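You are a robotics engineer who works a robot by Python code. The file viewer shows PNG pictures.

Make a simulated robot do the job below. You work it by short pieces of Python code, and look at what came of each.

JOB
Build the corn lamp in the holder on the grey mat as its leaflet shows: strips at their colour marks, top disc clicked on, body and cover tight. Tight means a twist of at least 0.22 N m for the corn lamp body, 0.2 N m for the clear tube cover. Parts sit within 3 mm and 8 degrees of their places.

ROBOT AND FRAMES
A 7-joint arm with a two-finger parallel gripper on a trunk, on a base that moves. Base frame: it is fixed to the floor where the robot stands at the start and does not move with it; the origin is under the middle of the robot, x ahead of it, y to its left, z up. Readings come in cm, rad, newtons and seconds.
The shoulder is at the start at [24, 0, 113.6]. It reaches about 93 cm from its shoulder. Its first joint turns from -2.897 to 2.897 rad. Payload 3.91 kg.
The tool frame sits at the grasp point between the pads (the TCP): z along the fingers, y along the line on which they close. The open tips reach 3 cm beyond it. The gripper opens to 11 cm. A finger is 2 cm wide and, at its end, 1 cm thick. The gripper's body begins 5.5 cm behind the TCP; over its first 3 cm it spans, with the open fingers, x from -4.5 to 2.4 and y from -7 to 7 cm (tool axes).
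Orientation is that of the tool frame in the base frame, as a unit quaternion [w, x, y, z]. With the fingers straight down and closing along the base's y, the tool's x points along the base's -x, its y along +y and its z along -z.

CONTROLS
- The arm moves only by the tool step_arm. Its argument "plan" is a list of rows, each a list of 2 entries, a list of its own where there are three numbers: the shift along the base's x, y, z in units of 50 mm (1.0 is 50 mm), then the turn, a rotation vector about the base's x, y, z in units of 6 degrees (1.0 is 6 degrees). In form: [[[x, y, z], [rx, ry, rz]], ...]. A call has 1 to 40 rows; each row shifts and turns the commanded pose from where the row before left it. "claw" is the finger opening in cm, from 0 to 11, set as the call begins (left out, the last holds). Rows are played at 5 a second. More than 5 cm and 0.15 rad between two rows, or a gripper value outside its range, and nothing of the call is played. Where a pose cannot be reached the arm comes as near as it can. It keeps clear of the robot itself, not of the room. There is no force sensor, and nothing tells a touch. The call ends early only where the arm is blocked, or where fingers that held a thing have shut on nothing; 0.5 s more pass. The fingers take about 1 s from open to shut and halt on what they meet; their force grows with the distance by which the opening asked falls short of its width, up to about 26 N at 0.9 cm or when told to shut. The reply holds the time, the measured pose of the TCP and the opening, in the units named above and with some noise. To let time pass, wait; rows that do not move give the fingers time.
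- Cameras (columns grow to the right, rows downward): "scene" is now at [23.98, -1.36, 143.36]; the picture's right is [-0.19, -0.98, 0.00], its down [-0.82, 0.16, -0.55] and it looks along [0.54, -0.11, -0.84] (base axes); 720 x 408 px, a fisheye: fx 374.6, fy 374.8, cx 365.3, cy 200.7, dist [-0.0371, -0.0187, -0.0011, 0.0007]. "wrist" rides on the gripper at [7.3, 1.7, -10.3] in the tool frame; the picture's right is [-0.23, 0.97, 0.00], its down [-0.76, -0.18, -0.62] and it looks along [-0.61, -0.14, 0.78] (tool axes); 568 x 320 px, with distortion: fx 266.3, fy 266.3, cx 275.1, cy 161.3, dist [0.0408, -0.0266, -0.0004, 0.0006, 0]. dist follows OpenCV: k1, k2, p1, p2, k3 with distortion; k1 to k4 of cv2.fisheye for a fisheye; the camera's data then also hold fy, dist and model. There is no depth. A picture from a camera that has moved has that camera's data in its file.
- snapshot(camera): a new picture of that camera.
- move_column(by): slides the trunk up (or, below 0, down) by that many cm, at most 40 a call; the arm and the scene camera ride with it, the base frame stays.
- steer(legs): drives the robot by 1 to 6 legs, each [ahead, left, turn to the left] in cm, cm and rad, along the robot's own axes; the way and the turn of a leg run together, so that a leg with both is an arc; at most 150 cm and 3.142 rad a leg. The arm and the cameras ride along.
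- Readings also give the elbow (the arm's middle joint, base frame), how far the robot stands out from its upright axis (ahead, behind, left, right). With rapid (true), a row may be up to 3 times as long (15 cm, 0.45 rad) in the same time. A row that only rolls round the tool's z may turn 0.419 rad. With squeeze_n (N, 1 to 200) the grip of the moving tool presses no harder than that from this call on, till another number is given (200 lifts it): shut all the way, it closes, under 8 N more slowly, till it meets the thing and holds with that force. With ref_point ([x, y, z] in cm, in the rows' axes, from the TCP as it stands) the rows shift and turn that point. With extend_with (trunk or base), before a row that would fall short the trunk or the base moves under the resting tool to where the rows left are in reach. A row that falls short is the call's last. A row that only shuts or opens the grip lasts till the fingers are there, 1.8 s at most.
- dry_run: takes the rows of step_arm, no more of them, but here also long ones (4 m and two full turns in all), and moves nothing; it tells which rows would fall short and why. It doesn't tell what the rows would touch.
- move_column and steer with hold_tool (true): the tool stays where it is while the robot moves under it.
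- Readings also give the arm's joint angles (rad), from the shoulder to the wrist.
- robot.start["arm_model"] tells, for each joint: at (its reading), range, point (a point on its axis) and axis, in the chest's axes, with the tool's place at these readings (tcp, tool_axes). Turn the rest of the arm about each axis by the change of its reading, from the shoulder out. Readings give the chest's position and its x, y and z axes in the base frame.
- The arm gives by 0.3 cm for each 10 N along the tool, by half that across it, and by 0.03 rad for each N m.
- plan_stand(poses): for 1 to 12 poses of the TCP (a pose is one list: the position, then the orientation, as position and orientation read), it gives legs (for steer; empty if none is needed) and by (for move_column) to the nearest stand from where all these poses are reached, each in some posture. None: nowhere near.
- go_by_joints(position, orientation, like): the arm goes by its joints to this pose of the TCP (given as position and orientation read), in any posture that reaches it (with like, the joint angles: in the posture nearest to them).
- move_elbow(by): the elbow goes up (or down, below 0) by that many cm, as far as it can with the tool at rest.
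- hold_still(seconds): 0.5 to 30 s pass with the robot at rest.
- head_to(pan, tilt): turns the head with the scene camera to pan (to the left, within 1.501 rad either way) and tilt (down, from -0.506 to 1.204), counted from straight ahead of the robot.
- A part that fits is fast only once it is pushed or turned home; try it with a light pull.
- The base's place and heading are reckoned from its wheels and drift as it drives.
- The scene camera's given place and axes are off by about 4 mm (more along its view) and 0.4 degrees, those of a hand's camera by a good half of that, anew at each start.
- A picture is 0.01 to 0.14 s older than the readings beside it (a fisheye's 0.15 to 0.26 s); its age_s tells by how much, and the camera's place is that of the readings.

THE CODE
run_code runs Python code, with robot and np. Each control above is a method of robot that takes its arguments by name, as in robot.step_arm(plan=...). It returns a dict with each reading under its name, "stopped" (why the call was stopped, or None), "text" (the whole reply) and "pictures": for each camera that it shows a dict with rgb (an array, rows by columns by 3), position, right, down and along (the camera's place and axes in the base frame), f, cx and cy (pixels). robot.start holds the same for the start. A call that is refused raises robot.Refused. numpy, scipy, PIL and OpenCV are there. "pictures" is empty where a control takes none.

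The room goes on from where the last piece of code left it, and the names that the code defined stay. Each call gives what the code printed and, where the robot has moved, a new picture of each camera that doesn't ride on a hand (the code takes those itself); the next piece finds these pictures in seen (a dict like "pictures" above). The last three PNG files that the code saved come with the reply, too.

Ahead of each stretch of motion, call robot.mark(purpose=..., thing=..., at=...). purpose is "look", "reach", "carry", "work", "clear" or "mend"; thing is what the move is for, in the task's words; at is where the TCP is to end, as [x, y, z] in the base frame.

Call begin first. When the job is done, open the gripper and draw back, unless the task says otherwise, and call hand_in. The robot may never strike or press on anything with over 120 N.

Request:
begin()

```text
The code runs in /workdir/runs/start0.
t: 0.0
position: [47.54, 19.45, 117.97]
orientation: [0.0, 0.0, 1.0, -0.001]
opening: 10.99
joint angles: [-1.922, 1.923, 0.969, 2.187, -2.222, -1.808, -0.457]
elbow: [15.41, 32.0, 128.02]
trunk travel left (down, up): [-65.1, 3.1]
robot x, y, heading: [0.25, 0.04, 0.005]
stands out: [52.4, 34.0, 39.8, 34.0]
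chest position: [14.05, -0.17, 113.55]
chest axes: [[1.0, 0.0, 0.0], [0.0, 1.0, 0.0], [0.0, 0.0, 1.0]]
head pan, tilt: [-0.194, 0.988]
at 0 s; pictures: scene
```

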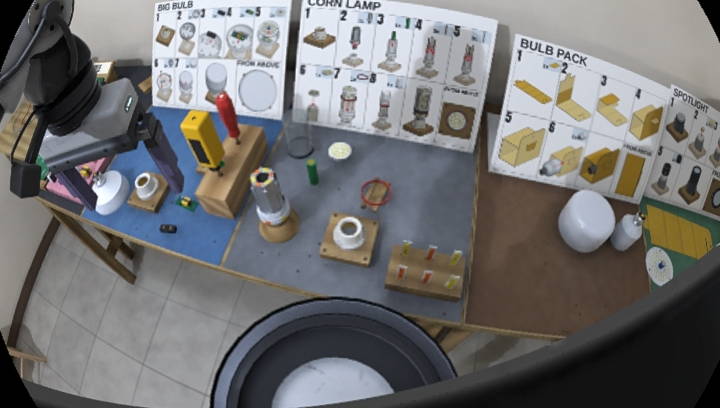

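```python
import cv2, json
from PIL import Image
print(robot.start.keys())
for k,v in robot.start.items():
    if k not in('pictures',): print(k,v)
p=robot.start['pictures']['scene']
print({k:v for k,v in p.items() if k!='rgb'})
def save(p,name,box=None,s=1):
    im=p['rgb'] if isinstance(p,dict) else p
    if box: im=im[box[1]:box[3],box[0]:box[2]]
    im=cv2.resize(im,None,fx=s,fy=s,interpolation=cv2.INTER_CUBIC)
    Image.fromarray(im).save(name)
save(p,'a.png',(285,0,505,160),6)
save(p,'b.png',(230,110,490,320),5)
w=robot.snapshot(camera='wrist')
print(w['text'])
w=w['pictures']['wrist']
print({k:v for k,v in w.items() if k!='rgb'})
save(w,'c.png',None,2)
```

```text
dict_keys(['stopped', 'text', 't', 'position', 'orientation', 'opening', 'joint angles', 'elbow', 'trunk travel left (down, up)', 'robot x, y, heading', 'stands out', 'chest position', 'chest axes', 'head pan, tilt', 'pictures', 'arm_model'])
stopped None
text t: 0.0
position: [47.54, 19.45, 117.97]
orientation: [0.0, 0.0, 1.0, -0.001]
opening: 10.99
joint angles: [-1.922, 1.923, 0.969, 2.187, -2.222, -1.808, -0.457]
elbow: [15.41, 32.0, 128.02]
trunk travel left (down, up): [-65.1, 3.1]
robot x, y, heading: [0.25, 0.04, 0.005]
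stands out: [52.4, 34.0, 39.8, 34.0]
chest position: [14.05, -0.17, 113.55]
chest axes: [[1.0, 0.0, 0.0], [0.0, 1.0, 0.0], [0.0, 0.0, 1.0]]
head pan, tilt: [-0.194, 0.988]
t 0.0
position [47.54, 19.45, 117.97]
orientation [0.0, 0.0, 1.0, -0.001]
opening 10.99
joint angles [-1.922, 1.923, 0.969, 2.187, -2.222, -1.808, -0.457]
elbow [15.41, 32.0, 128.02]
trunk travel left (down, up) [-65.1, 3.1]
robot x, y, heading [0.25, 0.04, 0.005]
stands out [52.4, 34.0, 39.8, 34.0]
chest position [14.05, -0.17, 113.55]
chest axes [[1.0, 0.0, 0.0], [0.0, 1.0, 0.0], [0.0, 0.0, 1.0]]
head pan, tilt [-0.194, 0.988]
arm_model {'at': [-1.92073, 1.92318, 0.96883, 2.1862, -2.22093, -1.80746, -0.4564], 'range': [[-2.86234, 2.86234], [-1.15192, 2.16421], [-2.56563, 2.56563], [0.03491, 2.56563], [-2.86234, 2.86234], [-2.00713, 2.00713], [-3.00197, 3.00197]], 'point': [[10.0, 0.0, 10.0], [10.0, 0.0, 0.0], [6.52, 9.52, 3.73], [1.38, 32.09, 14.3], [12.22, 29.9, 19.08], [33.59, 19.42, 24.83], [33.59, 19.42, 17.83]], 'axis': [[0.0, 0.0, -1.0], [0.9394, 0.3429, 0.0], [-0.3218, 0.8817, 0.3451], [0.4344, 0.4613, -0.7736], [0.8727, -0.4281, 0.2348], [-0.4403, -0.8978, -0.0002], [0.0003, 0.0, -1.0]], 'slides': [False, False, False, False, False, False, False], 'tcp': [33.59, 19.42, 4.33], 'tool_axes': [[-1.0, -0.0005, -0.0003], [-0.0005, 1.0, 0.0], [0.0003, 0.0, -1.0]]}
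{'position': array([ 23.98,  -1.36, 143.36]), 'right': array([-0.1925, -0.9813,  0.    ]), 'down': array([-0.8196,  0.1608, -0.55  ]), 'along': array([ 0.5397, -0.1059, -0.8352]), 'f': 374.6, 'cx': 365.3, 'cy': 200.7, 'fy': 374.8, 'dist': array([-0.0371, -0.0187, -0.0011,  0.0007]), 'model': 'fisheye', 'age_s': 0.168}
taken
{'position': array([ 40.39,  21.04, 128.43]), 'right': array([0.2264, 0.9741, 0.0023]), 'down': array([ 0.7616, -0.1784,  0.6231]), 'along': array([ 0.6072, -0.1394, -0.7822]), 'f': 266.3, 'cx': 275.1, 'cy': 161.3, 'fy': 266.3, 'dist': array([ 0.0408, -0.0266, -0.0004,  0.0006,  0.    ]), 'model': 'radial', 'age_s': 0.035}
at 0 s; pictures: a.png, b.png, c.png
```

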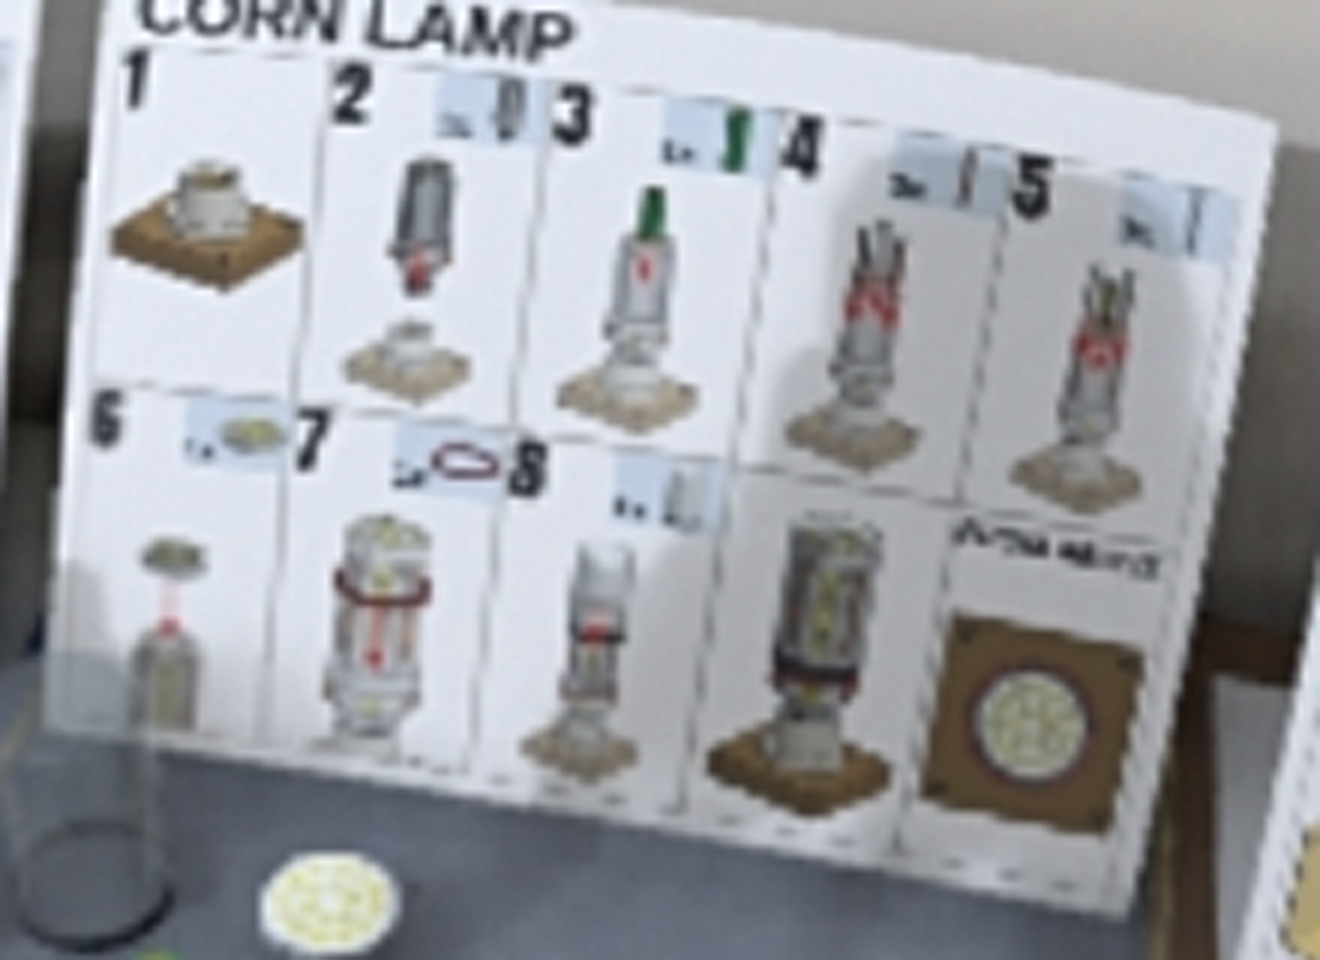

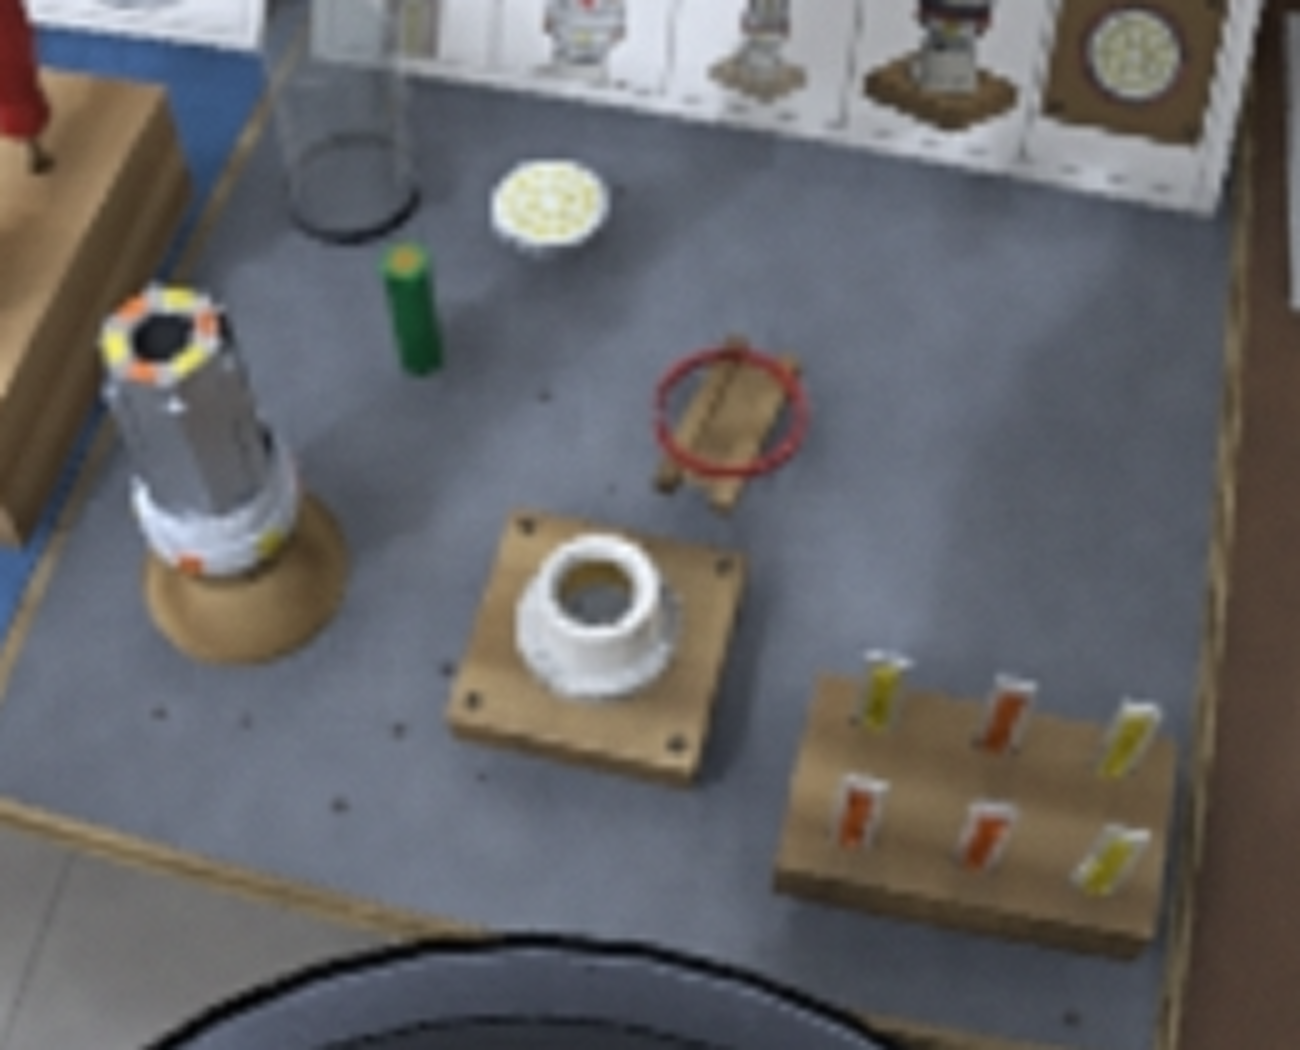

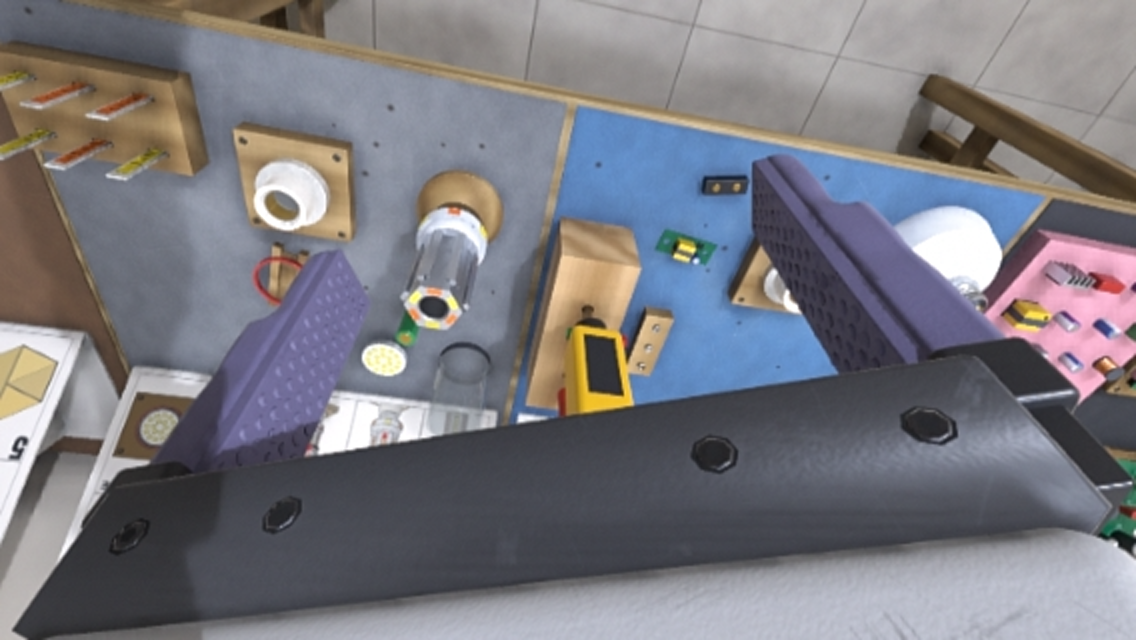

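```python
from scipy.spatial.transform import Rotation as Rot
from scipy.optimize import least_squares
np.set_printoptions(precision=3,suppress=True,linewidth=160)
def KD(p): return np.array([[p['f'],0,p['cx']],[0,p['fy'],p['cy']],[0,0,1.]]),np.array(p['dist'],float)
def RC(p):
    M=np.array([p['right'],p['down'],p['along']],float).T
    u,s,vt=np.linalg.svd(M); return u@vt
def ray(p,uv):
    K,D=KD(p); uv=np.array(uv,float).reshape(-1,1,2)
    n=cv2.fisheye.undistortPoints(uv,K,D) if p['model']=='fisheye' else cv2.undistortPoints(uv,K,D)
    n=n.reshape(-1,2); d=np.c_[n,np.ones(len(n))]@RC(p).T
    d/=np.linalg.norm(d,axis=1)[:,None]
    return d[0] if len(d)==1 else d
def proj(p,X):
    K,D=KD(p); X=np.array(X,float); Xc=((X.reshape(-1,3)-p['position'])@RC(p)).reshape(-1,1,3)
    z=np.zeros(3)
    uv=(cv2.fisheye.projectPoints(Xc,z,z,K,D)[0] if p['model']=='fisheye' else cv2.projectPoints(Xc,z,z,K,D)[0]).reshape(-1,2)
    return uv[0] if X.ndim==1 else uv
def onz(p,uv,z):
    d=ray(p,uv); 
    return p['position']+d*((z-p['position'][2])/d[...,2])[...,None]
def tri(*obs):
    A=np.zeros((3,3));b=np.zeros(3)
    for p,uv in obs:
        d=ray(p,uv);M=np.eye(3)-np.outer(d,d);A+=M;b+=M@p['position']
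    X=np.linalg.solve(A,b)
    return X,[np.round(proj(p,X)-np.array(uv),1) for p,uv in obs]
def snap(cam,n=4):
    ps=[robot.snapshot(camera=cam)['pictures'][cam] for i in range(n)]
    p=dict(ps[-1]); p['rgb']=np.clip(np.mean([q['rgb'].astype(float) for q in ps],0)+.5,0,255).astype(np.uint8)
    for k in('position','right','down','along'): p[k]=np.mean([q[k] for q in ps],0)
    return p
def zoom(p,name,box,s=8,pts=None,grid=10,gam=1.0,lines=None):
    im=p['rgb'][box[1]:box[3],box[0]:box[2]]
    if gam!=1: im=(255*(im/255.)**gam).astype(np.uint8)
    im=cv2.resize(im,None,fx=s,fy=s,interpolation=cv2.INTER_CUBIC).copy()
    f=lambda u,v:(int(round((u-box[0]+.5)*s-.5)),int(round((v-box[1]+.5)*s-.5)))
    if grid:
        for u in range(-(-box[0]//grid)*grid,box[2],grid):
            x=f(u,0)[0]; cv2.line(im,(x,0),(x,8),(0,255,255),1); cv2.putText(im,str(u),(x-12,20),0,.4,(0,255,255),1)
            for v in range(-(-box[1]//grid)*grid,box[3],grid): cv2.circle(im,f(u,v),1,(0,255,255),-1)
        for v in range(-(-box[1]//grid)*grid,box[3],grid):
            y=f(0,v)[1]; cv2.line(im,(0,y),(8,y),(0,255,255),1); cv2.putText(im,str(v),(10,y+4),0,.4,(0,255,255),1)
    if pts is not None:
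        for u,v in np.array(pts).reshape(-1,2): cv2.circle(im,f(u,v),2,(255,0,255),-1)
    if lines is not None:
        for L in lines: cv2.polylines(im,[np.array([f(*q) for q in L],np.int32)],False,(255,0,255),1)
    if name: Image.fromarray(im).save(name)
    return im
S0=snap('scene',10); W0=snap('wrist',10)
print(S0['position'],W0['position'])
zoom(S0,'a.png',(240,130,400,280),8)
zoom(W0,'b.png',(105,50,265,200),8)
zoom(S0,'c.png',(285,0,505,160),6,grid=0)
```

```text
[ 23.98  -1.36 143.36] [ 40.39  21.04 128.43]
at 0 s; pictures: a.png, b.png, c.png
```

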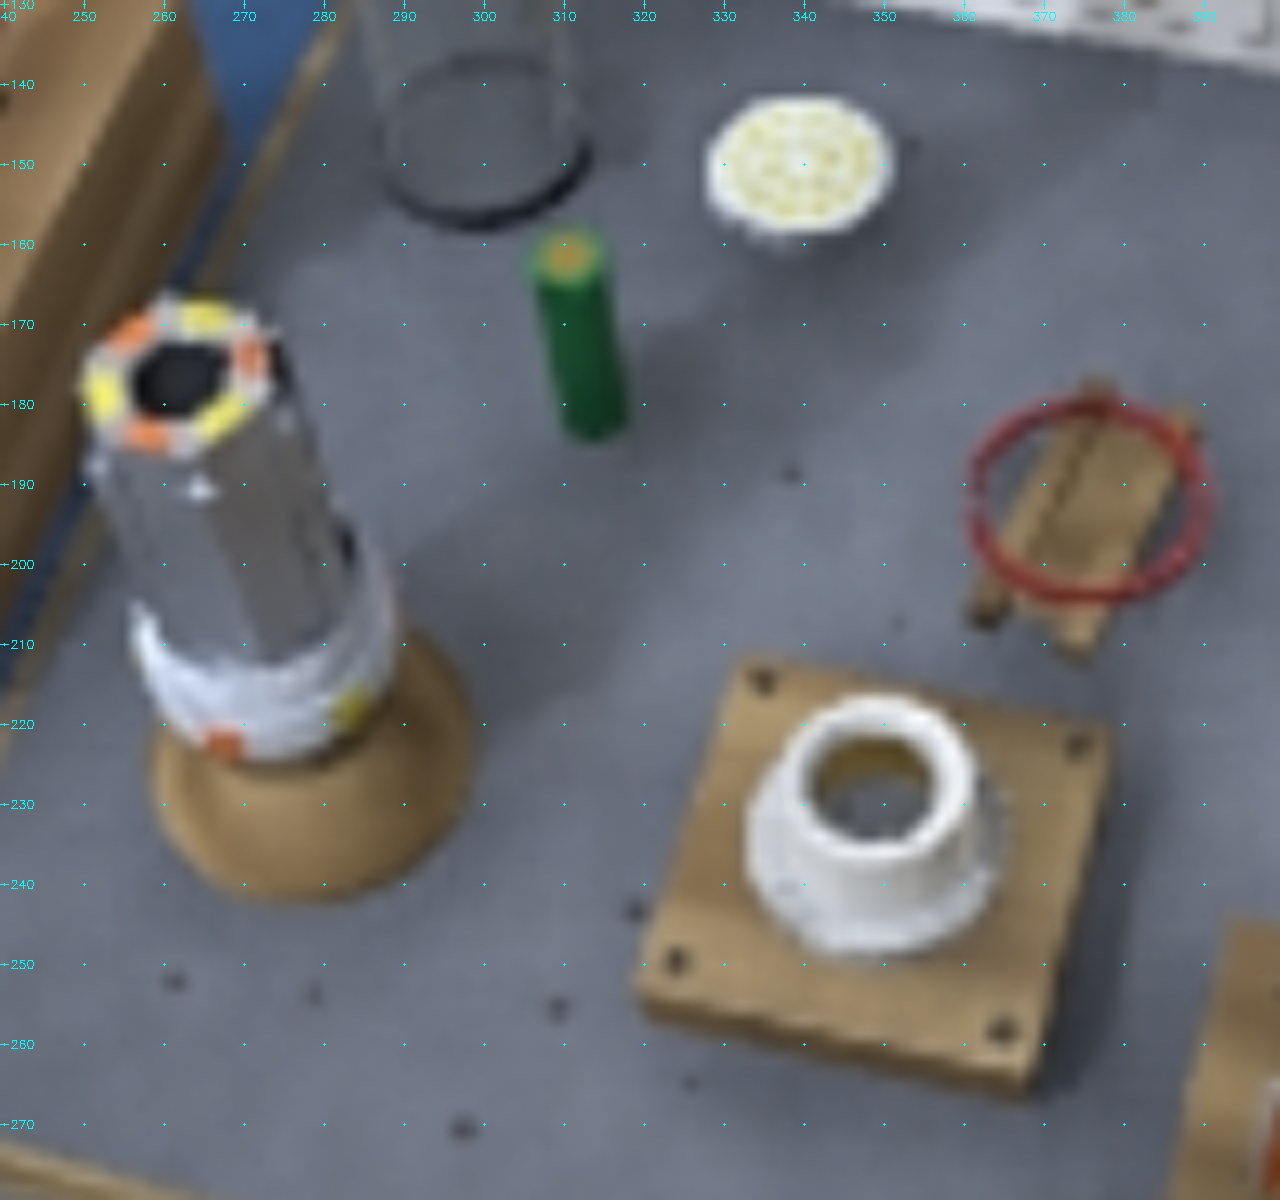

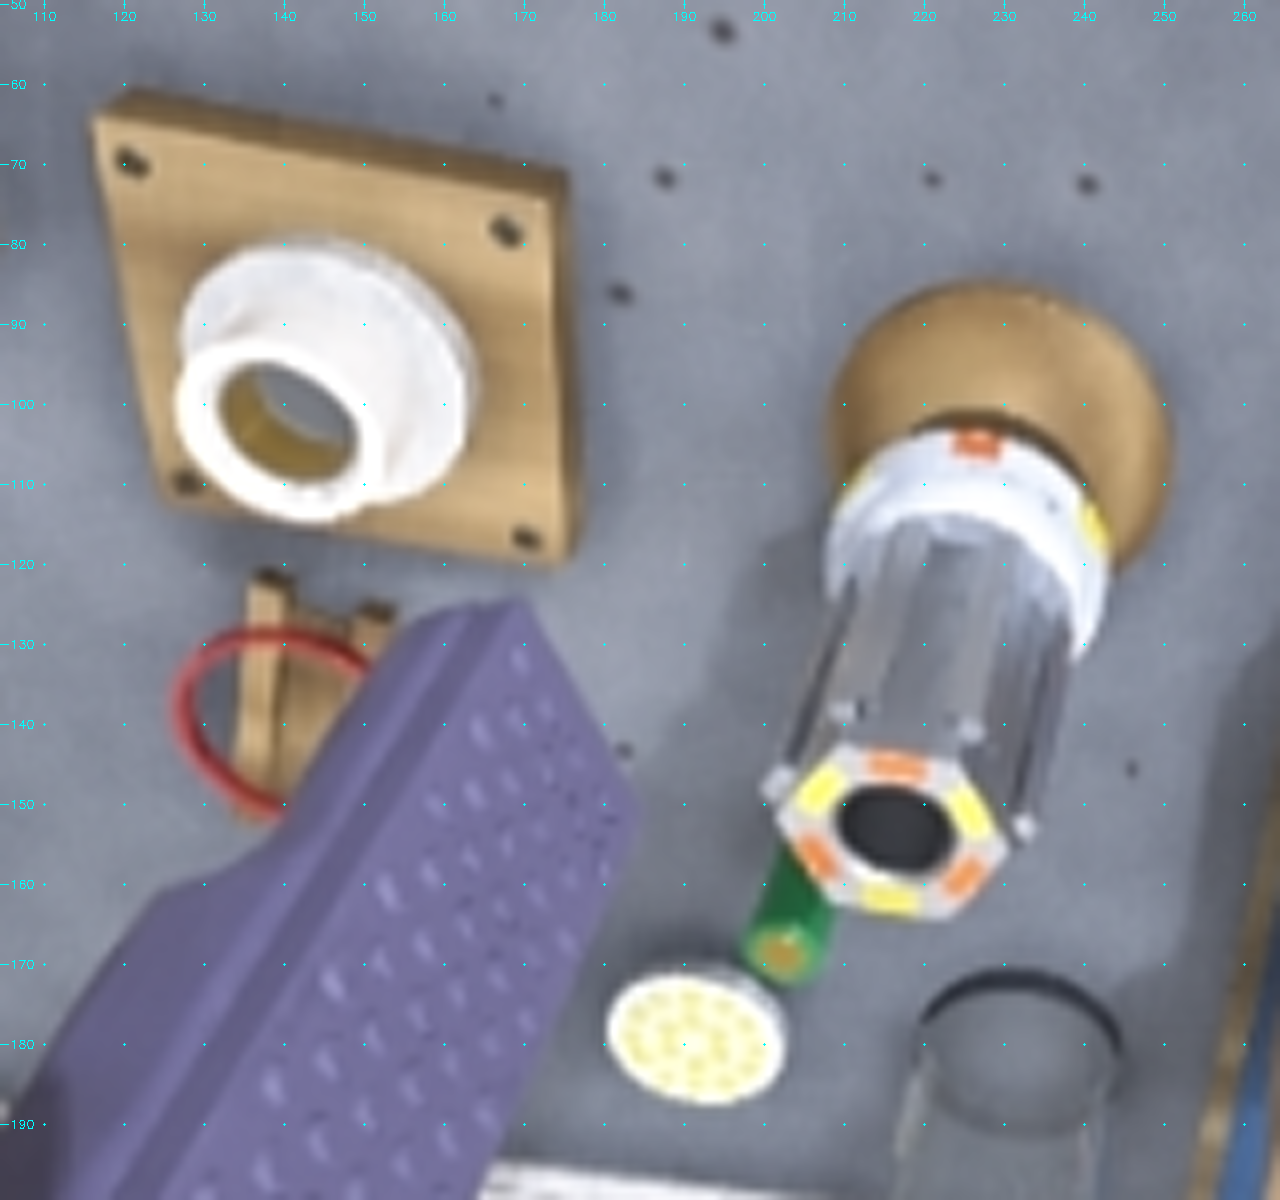

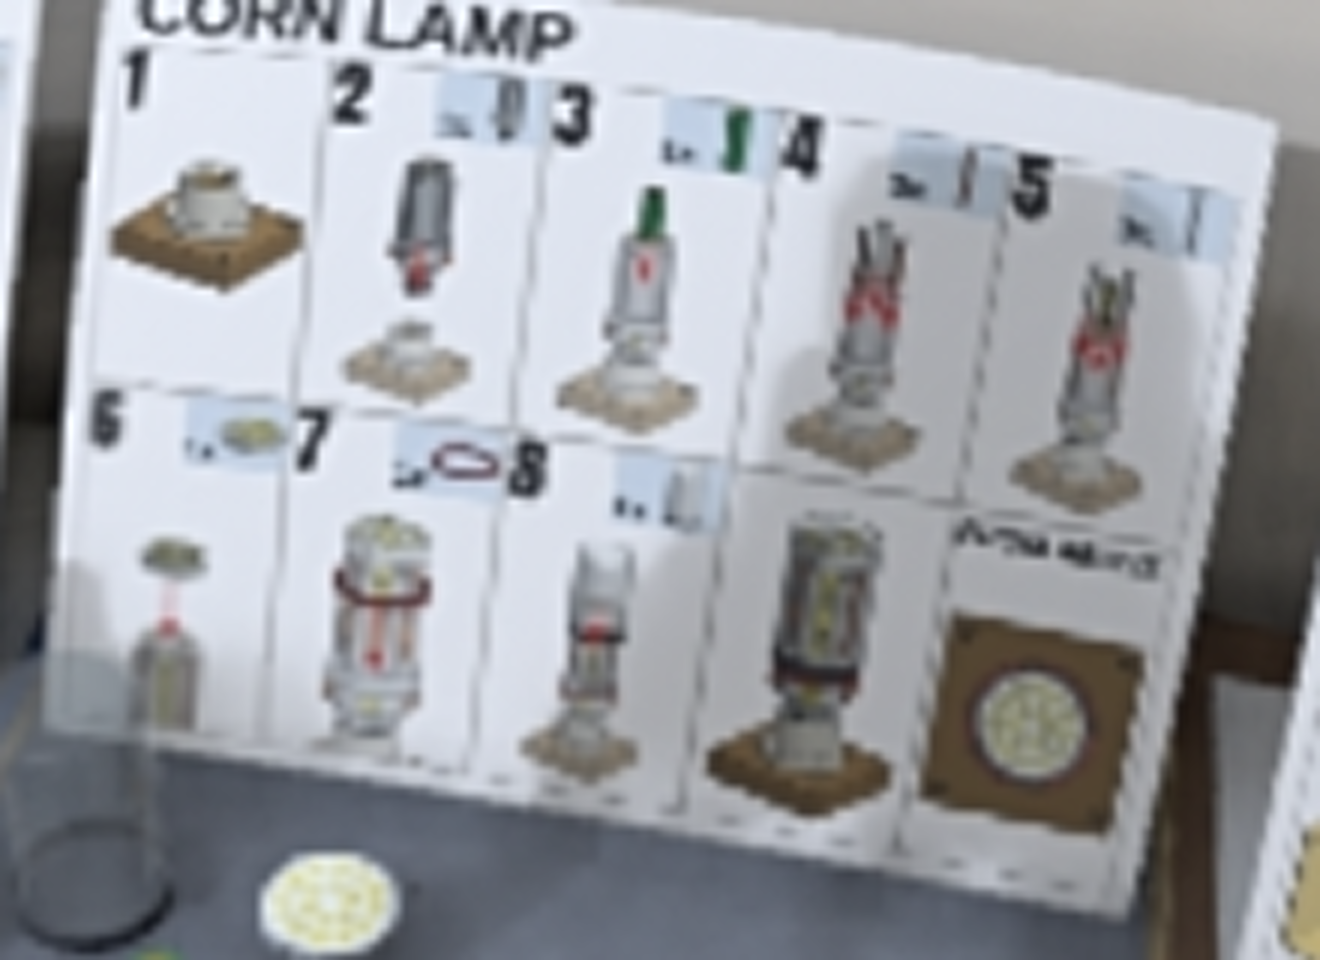

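```python
pairs={'scrNL':((324,249.7),(167.7,78.2)),'scrNR':((364.7,258.2),(121,69.8)),'scrFL':((334.9,214.6),(170.2,116.7)),'scrFR':((374.1,222.6),(127.8,109.8)),
'd1':((261.3,252.1),(240.4,72.5)),'d2':((278.7,253.8),(221,71.9)),'d3':((309.1,255.4),(187.6,71.7)),'d4':((297.4,270.6),(194.8,53.3)),'d5':((338.4,188.6),(182.4,143.2)),'d6':((325.8,264.9),(166.4,62.1)),
'sock':((348.9,226.5),(139.5,103.2)),'bodytop':((261.6,176.6),(216.3,153.3)),'green':((310.4,161.5),(202.6,168.8)),'disc':((339.3,150),(191.6,179.2)),'tubebot':((300.2,146.9),(231.8,181.5))}
for k,(a,b) in pairs.items(): print(k,*tri((S0,a),(W0,b)))
zoom(S0,'a.png',(375,225,475,305),12)
zoom(W0,'b.png',(0,10,110,100),11)
```

```text
scrNL [52.758  0.225 85.598] [array([-0. ,  0.2]), array([-0. ,  0.2])]
scrNR [49.86  -6.329 85.639] [array([-0. ,  0.2]), array([-0. ,  0.2])]
scrFL [59.36  -2.7   85.606] [array([-0. ,  0.2]), array([-0. ,  0.2])]
scrFR [56.448 -9.327 85.531] [array([-0. ,  0.1]), array([0. , 0.1])]
d1 [55.137 11.684 83.761] [array([-0.1,  0.3]), array([-0.1,  0.4])]
d2 [54.342  8.5   83.623] [array([-0.1,  0.3]), array([-0. ,  0.3])]
d3 [53.045  3.061 83.69 ] [array([-0.1,  0.3]), array([-0. ,  0.3])]
d4 [50.531  5.468 83.653] [array([-0. ,  0.2]), array([-0. ,  0.2])]
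d5 [66.438 -4.316 83.469] [array([-0. ,  0.2]), array([0. , 0.2])]
d6 [50.767  0.381 83.672] [array([-0.,  0.]), array([-0.,  0.])]
sock [54.635 -4.573 88.794] [array([-0. ,  0.4]), array([-0. ,  0.4])]
bodytop [60.58   7.883 98.244] [array([-0. ,  0.3]), array([0. , 0.3])]
green [69.303  0.218 89.512] [array([0. , 0.3]), array([0. , 0.3])]
disc [75.188 -5.908 84.684] [array([0. , 0.4]), array([0. , 0.4])]
tubebot [78.579  2.148 83.846] [array([0. , 0.4]), array([0. , 0.3])]
at 0 s; pictures: a.png, b.png
```

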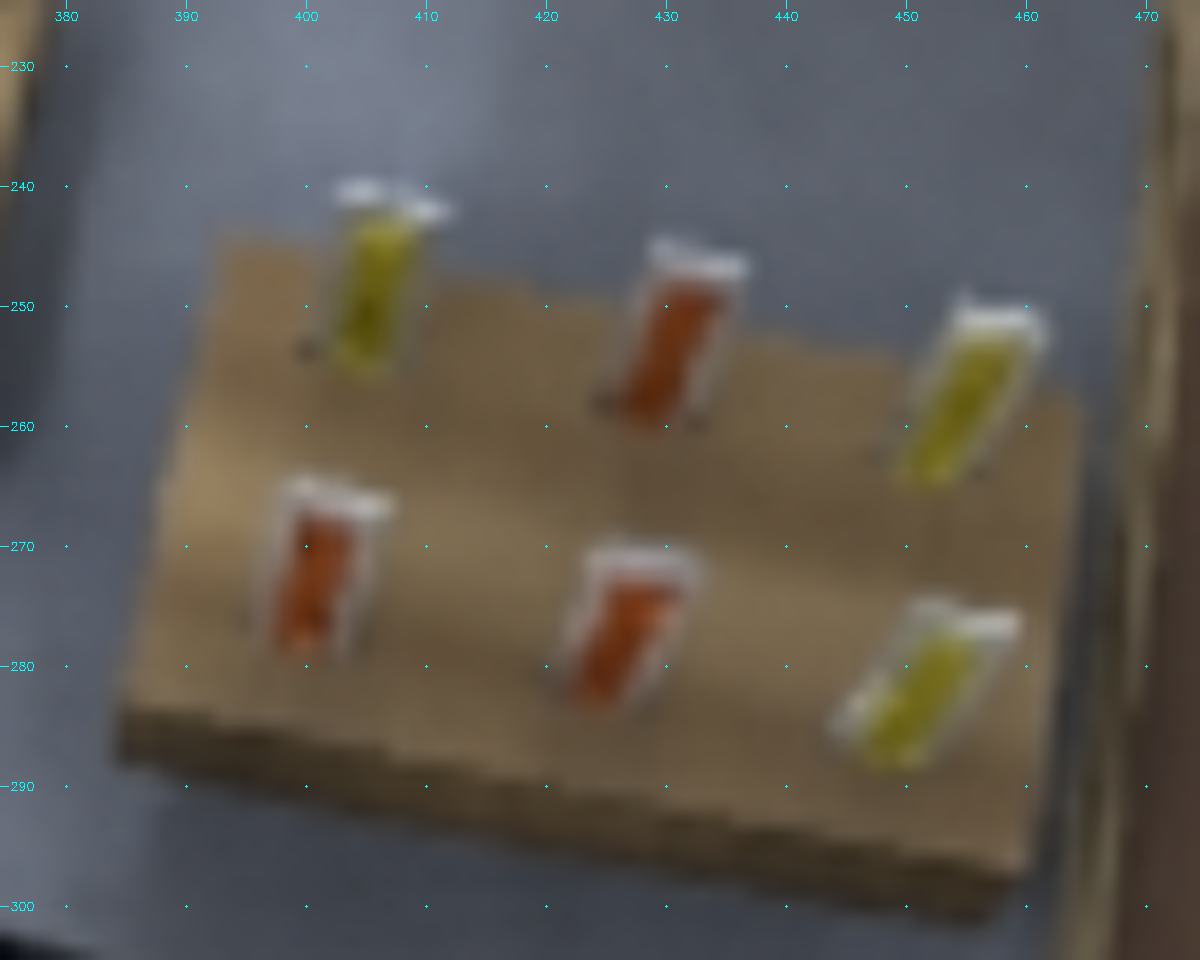

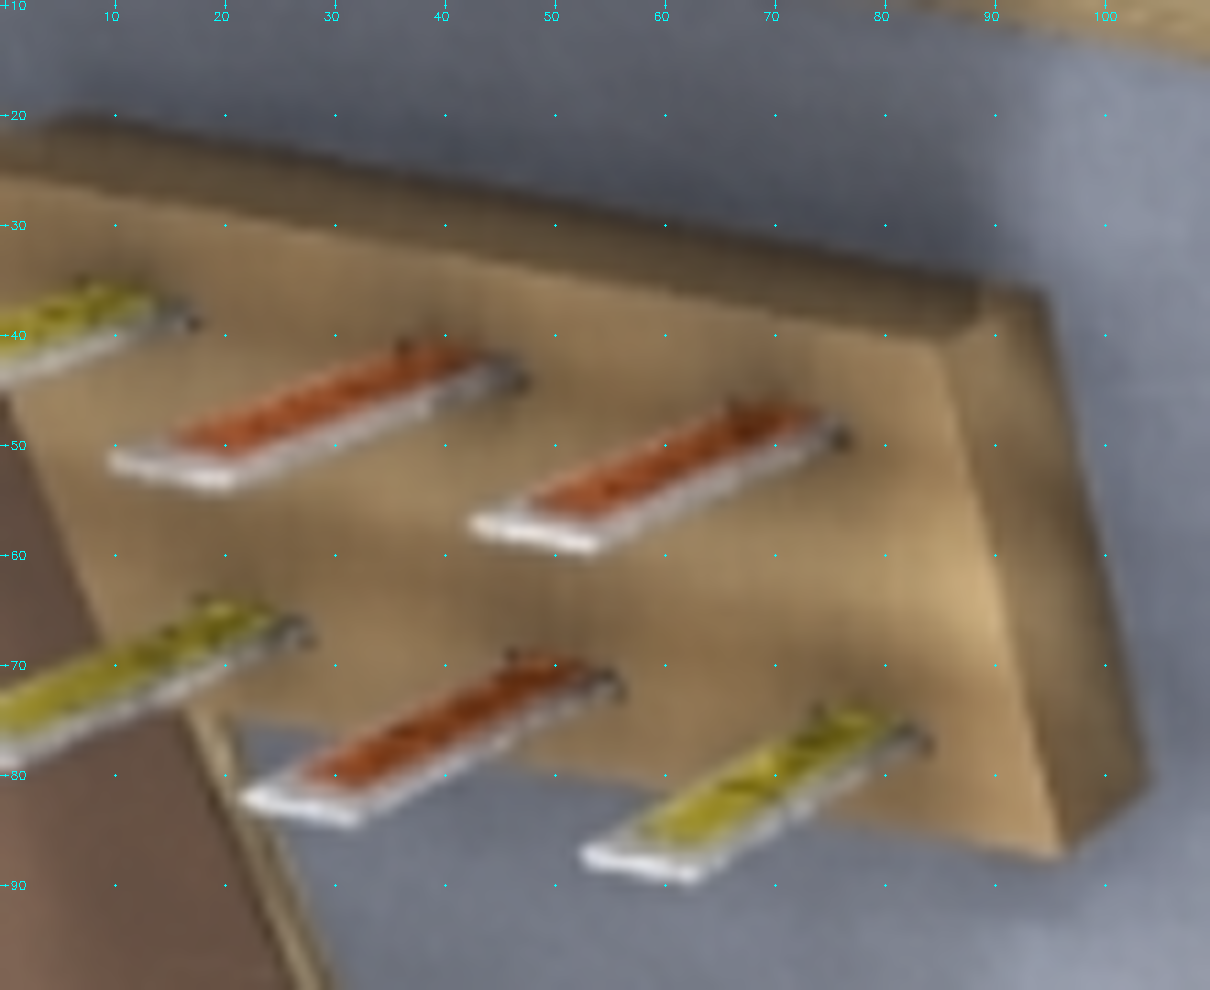

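```python
pairs2={'o1top':((402.8,265.9),(48.3,58)),'o2top':((428,270.9),(15,52.2)),'y1top':((407.3,241.2),(58,88.1)),'o3top':((432.8,246),(26.7,82.9)),
'rackNL':((384.7,283),(85,41)),'rackFL':((393,244),(96,87.5)),
'mO1':((258.1,183.8),(216.6,145.3)),'mY1':((267.3,181.7),(206.8,148.5)),'mO2':((270.7,174),(206.7,157)),'mY2':((264.8,168.9),(215.7,161.9)),'mO3':((255.7,171),(224.8,159)),'mY3':((252.3,178.8),(226,150.9)),
'ring':((375.6,192),(141.5,140.3)),'lowO':((267.5,222.5),(226.7,105)),'pin1':((264.4,190.5),(210,138.2)),'pin2':((251.5,187.5),(226,140.6))}
P={}
for k,(a,b) in pairs2.items():
    P[k],e=tri((S0,a),(W0,b));print(k,P[k],e)
c=np.mean([P[k] for k in P if k[0]=='m'],0);print(c)
for k in P:
    if k[0] in 'mpl': d=P[k]-c; print(k,np.hypot(*d[:2]),np.degrees(np.arctan2(d[1],d[0])))
zoom(W0,'a.png',(195,75,260,170),13)
zoom(S0,'b.png',(270,85,360,190),11)
zoom(W0,'c.png',(175,150,265,230),12)
```

```text
o1top [ 44.964 -11.266  91.285] [array([ 0. , -0.1]), array([-0. , -0.1])]
o2top [ 43.231 -14.754  91.61 ] [array([ 0. , -0.2]), array([-0. , -0.2])]
y1top [ 48.898 -12.951  91.363] [array([ 0. , -0.2]), array([-0. , -0.2])]
o3top [ 47.2   -16.666  91.448] [array([ 0. , -0.1]), array([-0. , -0.1])]
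rackNL [44.699 -8.65  86.129] [array([ 0.1, -0.3]), array([-0. , -0.4])]
rackFL [ 51.359 -11.563  86.21 ] [array([ 0. , -0.3]), array([-0. , -0.3])]
mO1 [59.224  8.463 98.341] [array([-0. ,  0.3]), array([0. , 0.3])]
mY1 [59.361  6.979 98.363] [array([ 0., -0.]), array([-0., -0.])]
mO2 [60.77   6.384 98.336] [array([ 0., -0.]), array([-0., -0.])]
mY2 [61.931  7.296 98.359] [array([0. , 0.2]), array([0. , 0.2])]
mO3 [61.703  8.776 98.453] [array([-0. ,  0.5]), array([0. , 0.5])]
mY3 [60.432  9.388 98.309] [array([-0. ,  0.2]), array([0. , 0.2])]
ring [ 63.338 -11.074  84.723] [array([-0. ,  0.4]), array([0. , 0.4])]
lowO [57.842  9.071 89.142] [array([-0. ,  0.1]), array([-0. ,  0.1])]
pin1 [58.387  7.669 97.516] [array([-0. ,  0.2]), array([-0. ,  0.2])]
pin2 [59.245  9.71  97.632] [array([-0. ,  0.5]), array([-0. ,  0.5])]
[60.57   7.881 98.36 ]
mO1 1.4668122552608343 156.63717740855094
mY1 1.508653023616955 -143.28698338640282
mO2 1.5105585722331385 -82.38712448558354
mY2 1.4813066435877746 -23.249356632286474
mO3 1.4441950829734953 38.30466628517677
mY3 1.5133570611118292 95.25039552313035
lowO 2.9764439701119434 156.42307895746595
pin1 2.1931497355926646 -174.44673669232802
pin2 2.25832060146154 125.92170385764224
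at 0 s; pictures: a.png, b.png, c.png
```

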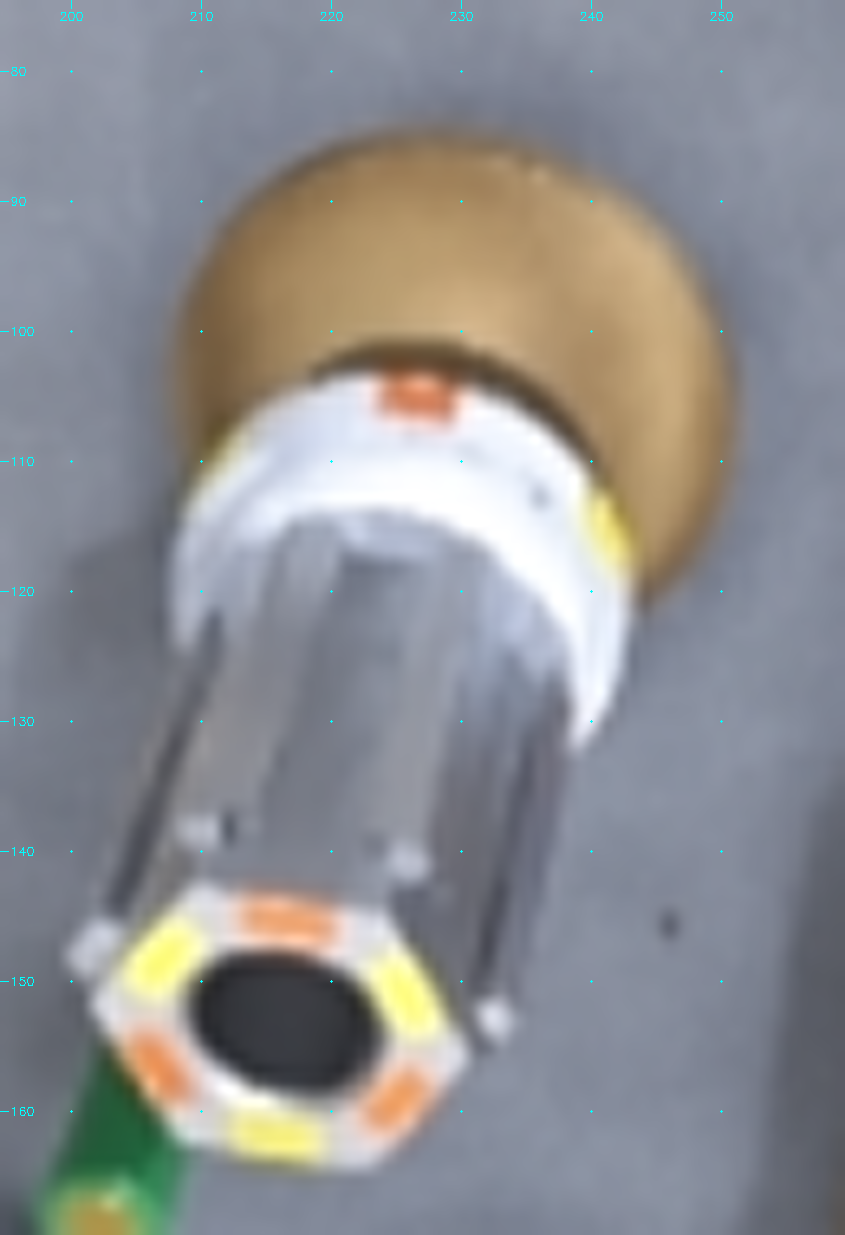

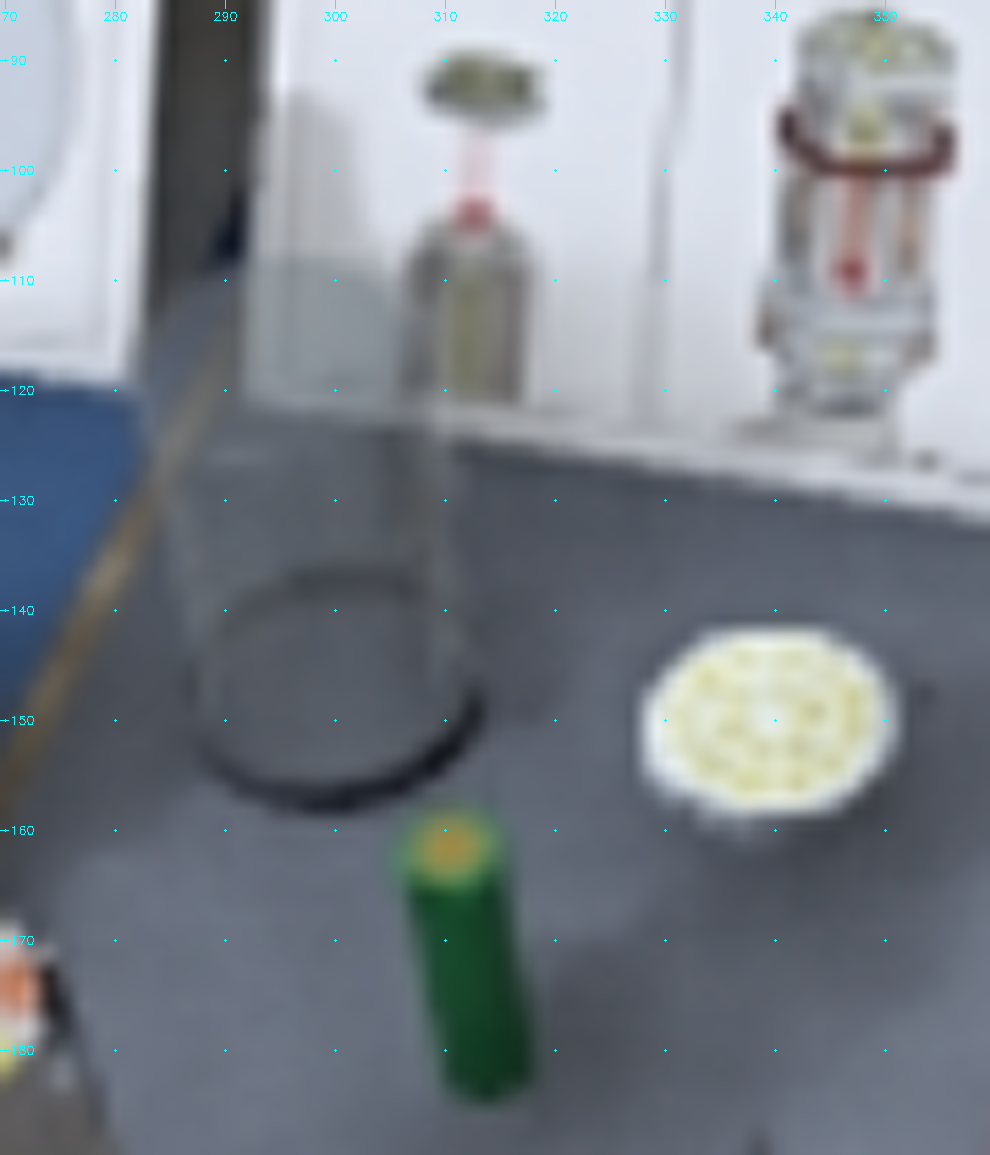

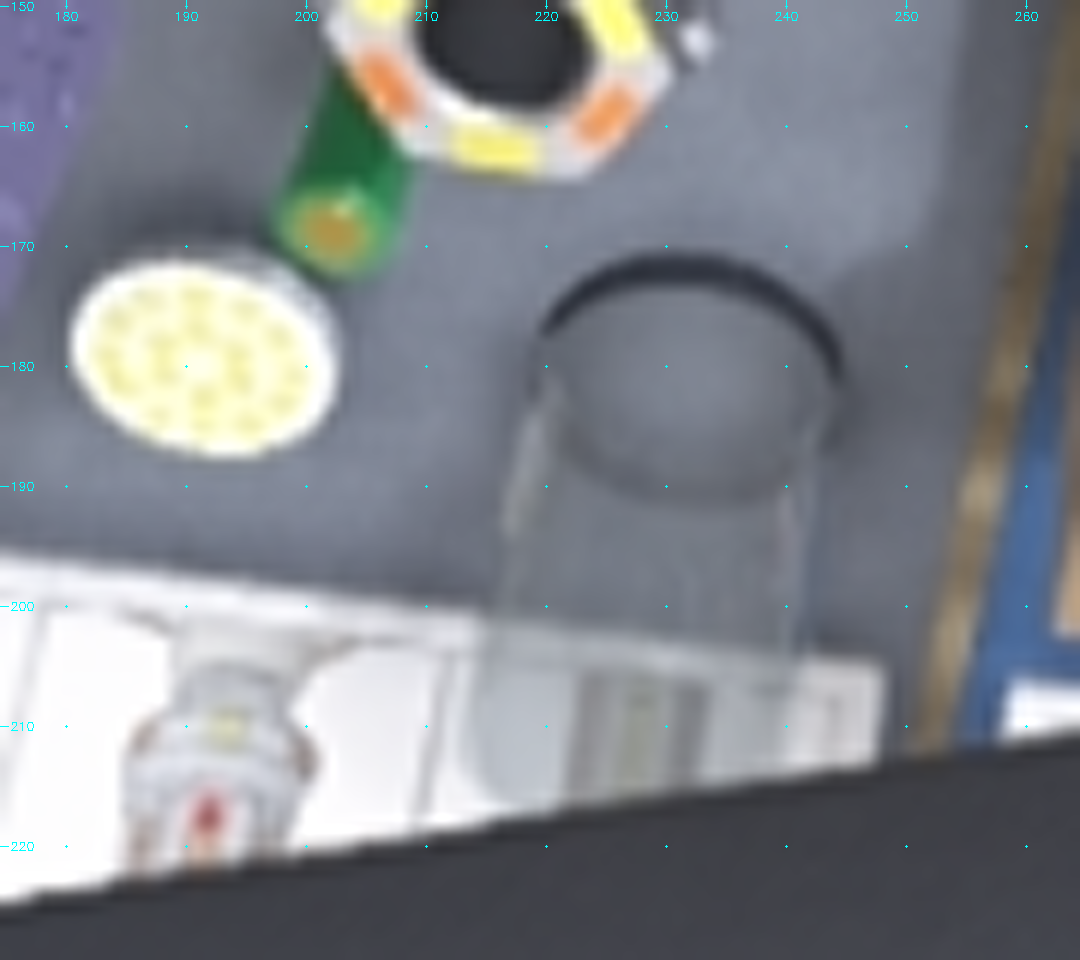

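```python
R0=np.diag([-1.,1,-1])
def Ryaw(d): return Rot.from_euler('z',d,degrees=True).as_matrix()@R0
def quat(R): q=Rot.from_matrix(R).as_quat(); return [float(q[3]),*map(float,q[:3])]
def Rq(q): return Rot.from_quat([q[1],q[2],q[3],q[0]]).as_matrix()
AM=robot.start['arm_model']
def fk(q,chest=np.array([14.05,-.17,113.55]),pts=False):
    R=np.eye(3);t=np.zeros(3);Ps=[]
    for i in range(7):
        a=np.array(AM['axis'][i]);a=a/np.linalg.norm(a);p=np.array(AM['point'][i])
        Ps.append(R@p+t+chest)
        Ri=Rot.from_rotvec(a*(q[i]-AM['at'][i])).as_matrix()
        t=t+R@(p-Ri@p);R=R@Ri
    T=R@np.array(AM['tcp'])+t+chest; RT=R@np.array(AM['tool_axes']).T
    return (T,RT,np.array(Ps)) if pts else (T,RT)
rng=np.array(AM['range'])
def ik(p,R,q0,chest):
    f=lambda q:np.r_[(lambda T:np.r_[T[0]-p,30*Rot.from_matrix(T[1]@R.T).as_rotvec()])(fk(q,chest)),0.02*(q-q0)]
    s=least_squares(f,np.clip(q0,rng[:,0]+1e-3,rng[:,1]-1e-3),bounds=(rng[:,0],rng[:,1]));return s.x,np.linalg.norm(s.fun[:6])
keys={'body':([60.6,7.9,96],66),'sock':([54.6,-4.6,98],66),'high':([54.6,-4.6,112],0),'o1':([45,-11.3,92],-24),'o1h':([45,-11.3,110],-24),'y':([41.6,-18.4,92],-24),'tube':([78.6,2.1,92],0),'disc':([75.2,-5.9,86.8],0),'ring':([63.3,-11,86.8],0)}
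q0=np.array(robot.start['joint angles'])
for dx,dz in((0,0),(0,-12),(0,-18),(-8,0),(-8,-10)):
    print(dx,dz)
    for k,(p,y) in keys.items():
        q,e=ik(np.array(p),Ryaw(y),q0,np.array([14.05+dx,-.17,113.55+dz]));print('  ',k,q,round(e,2),fk(q,np.array([14.05+dx,-.17,113.55+dz]),True)[2][3])
print(robot.plan_stand(poses=[list(p)+quat(Ryaw(y)) for p,y in keys.values()])['text'])
print('yellow',tri((S0,(206,110)),(W0,(282,205))))
```

```text
0 0
   body [-1.347  1.76   1.574  2.246 -1.717 -1.45  -2.042] 0.0 [ 35.345  33.521 120.322]
   sock [-1.114  1.987  1.548  2.443 -1.864 -1.27  -2.441] 0.0 [ 41.723  27.791 128.192]
   high [-1.254  2.164  1.174  2.288 -2.261 -1.444 -1.111] 0.0 [ 36.195  26.457 134.812]
   o1 [-0.701  2.164  1.828  2.566 -1.791 -0.965 -1.28 ] 2.86 [ 49.439  16.803 132.937]
   o1h [-1.102  2.164  1.028  2.507 -2.332 -1.373 -1.077] 0.0 [ 39.766  24.185 135.192]
   y [-0.387  2.164  1.825  2.566 -1.765 -0.959 -1.61 ] 1.56 [ 53.436   8.124 132.946]
   tube [-0.854  1.589  1.615  1.626 -1.587 -1.526 -0.771] 0.0 [ 50.359  24.651 114.056]
   disc [-0.761  1.493  1.663  1.739 -1.478 -1.493 -0.984] 0.0 [ 52.433  22.037 110.422]
   ring [-0.804  1.454  1.681  2.125 -1.414 -1.539 -1.33 ] 0.0 [ 51.36   23.107 108.976]
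0 -12
   body [-1.435  2.164  1.425  2.155 -2.147 -1.361 -1.854] 0.0 [ 31.499  28.649 122.106]
   sock [-1.247  2.164  1.224  2.32  -2.227 -1.395 -2.272] 0.0 [ 36.48   26.435 122.674]
   high [-1.207  2.164  0.942  2.039 -2.391 -1.754 -1.11 ] 0.0 [ 36.926  25.624 123.401]
   o1 [-1.013  2.164  1.244  2.566 -2.177 -1.249 -1.128] 0.92 [ 42.346  22.848 122.621]
   o1h [-1.084  2.164  0.779  2.249 -2.515 -1.679 -1.056] 0.0 [ 39.532  23.819 123.763]
   y [-0.678  2.164  1.27   2.555 -2.147 -1.235 -1.45 ] 0.0 [ 48.949  15.566 122.549]
   tube [-0.85   1.787  1.505  1.58  -1.788 -1.633 -0.744] 0.0 [ 49.875  23.88  109.5  ]
   disc [-0.766  1.72   1.55   1.741 -1.721 -1.566 -0.976] 0.0 [ 52.141  21.97  106.957]
   ring [-0.811  1.786  1.529  2.128 -1.776 -1.493 -1.313] 0.0 [ 50.801  22.883 109.394]
0 -18
   body [-1.452  2.164  1.283  2.068 -2.22  -1.511 -1.836] 0.0 [ 30.869  28.512 116.512]
   sock [-1.256  2.164  1.084  2.216 -2.319 -1.544 -2.252] 0.0 [ 35.959  26.373 117.049]
   high [-1.12   2.164  0.858  1.881 -2.409 -1.924 -1.145] 0.0 [ 38.888  24.375 117.594]
   o1 [-1.102  2.164  1.028  2.507 -2.332 -1.373 -1.077] 0.0 [ 39.766  24.185 117.192]
   o1h [-0.998  2.164  0.704  2.09  -2.55  -1.845 -1.101] 0.0 [ 41.326  22.414 117.912]
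   y [-0.738  2.164  1.076  2.468 -2.303 -1.378 -1.391] 0.0 [ 47.519  16.994 117.07 ]
   tube [-0.838  1.881  1.456  1.515 -1.876 -1.697 -0.714] 0.0 [ 49.517  22.872 106.911]
   disc [-0.765  1.83   1.497  1.701 -1.837 -1.608 -0.95 ] 0.0 [ 51.533  21.362 105.016]
   ring [-0.835  1.951  1.458  2.085 -1.956 -1.479 -1.253] 0.0 [ 48.976  22.159 109.286]
-8 0
   body [-1.173  1.723  1.593  1.981 -1.702 -1.49  -1.953] 0.0 [ 33.097  31.277 118.936]
   sock [-0.999  1.872  1.581  2.194 -1.812 -1.389 -2.324] 0.0 [ 37.629  26.841 124.194]
   high [-1.07   2.11   1.332  2.058 -2.153 -1.51  -1.036] 0.0 [ 33.682  24.912 132.748]
   o1 [-0.857  1.591  1.614  2.45  -1.55  -1.528 -1.174] 0.0 [ 42.278  24.736 114.114]
   o1h [-1.02   2.164  1.228  2.316 -2.226 -1.395 -0.923] 0.0 [ 34.156  22.958 134.664]
   y [-0.599  1.584  1.611  2.439 -1.548 -1.534 -1.421] 0.0 [ 47.768  17.219 113.897]
   tube [-0.658  1.58   1.612  1.245 -1.593 -1.534 -0.586] 0.0 [ 46.68   19.073 113.735]
   disc [-0.602  1.501  1.65   1.393 -1.516 -1.48  -0.796] 0.0 [ 47.625  17.257 110.749]
   ring [-0.706  1.481  1.664  1.853 -1.459 -1.507 -1.154] 0.0 [ 45.579  20.421 110.005]
-8 -10
   body [-1.197  2.011  1.529  1.919 -1.999 -1.46  -1.859] 0.0 [ 31.19   28.817 119.012]
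   sock [-1.07   2.164  1.454  2.112 -2.142 -1.364 -2.168] 0.0 [ 33.328  24.138 124.022]
   high [-1.056  2.164  1.161  1.871 -2.264 -1.722 -0.997] 0.0 [ 33.179  23.528 124.847]
   o1 [-0.914  1.946  1.401  2.412 -1.946 -1.402 -1.079] 0.0 [ 39.123  24.072 117.279]
   o1h [-1.014  2.164  1.012  2.129 -2.359 -1.648 -0.903] 0.0 [ 33.814  22.696 125.233]
   y [-0.665  2.008  1.427  2.401 -1.973 -1.344 -1.303] 0.0 [ 43.706  17.08  119.24 ]
   tube [-0.648  1.725  1.544  1.21  -1.706 -1.65  -0.569] 0.0 [ 46.523  18.489 109.188]
   disc [-0.607  1.659  1.578  1.403 -1.659 -1.578 -0.797] 0.0 [ 47.522  17.383 106.71 ]
   ring [-0.71   1.696  1.567  1.863 -1.691 -1.538 -1.151] 0.0 [ 45.433  20.446 108.041]
legs: [[0.0, 7.5, 0.0]]
by: 0.0
yellow (array([ 68.323,  15.58 , 105.094]), [array([ 0.2, 11.1]), array([ 0.2, 13.4])])
at 0 s; pictures: scene
```

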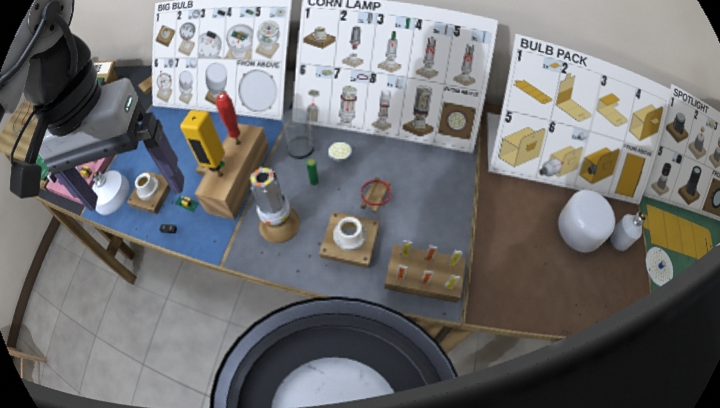

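```python
robot.mark(purpose='reach',thing='corn lamp body',at=[40.5,22,118])
r=robot.steer(legs=[[-7,2.5,0]]);print(r['text'])
S1=snap('scene',8);W1=snap('wrist',8)
print(S1['position'],W1['position'])
save(W1,'a.png',None,2)
save(S1,'b.png',(150,60,510,300),4)
```

```text
t: 2.0
position: [40.34, 21.93, 118.01]
orientation: [0.0, 0.0, 1.0, -0.001]
opening: 10.99
joint angles: [-1.885, 1.874, 0.951, 2.187, -2.199, -1.854, -0.492]
elbow: [9.22, 35.63, 126.49]
trunk travel left (down, up): [-65.2, 3.1]
robot x, y, heading: [-7.11, 2.5, -0.003]
stands out: [52.5, 34.0, 40.7, 34.0]
chest position: [6.72, 2.51, 113.64]
chest axes: [[1.0, -0.0006, 0.0003], [0.0006, 1.0, -0.0001], [-0.0003, 0.0001, 1.0]]
head pan, tilt: [-0.194, 0.988]
[ 16.72   1.18 143.42] [ 32.97  23.69 128.29]
at 2 s; pictures: scene, a.png, b.png
```

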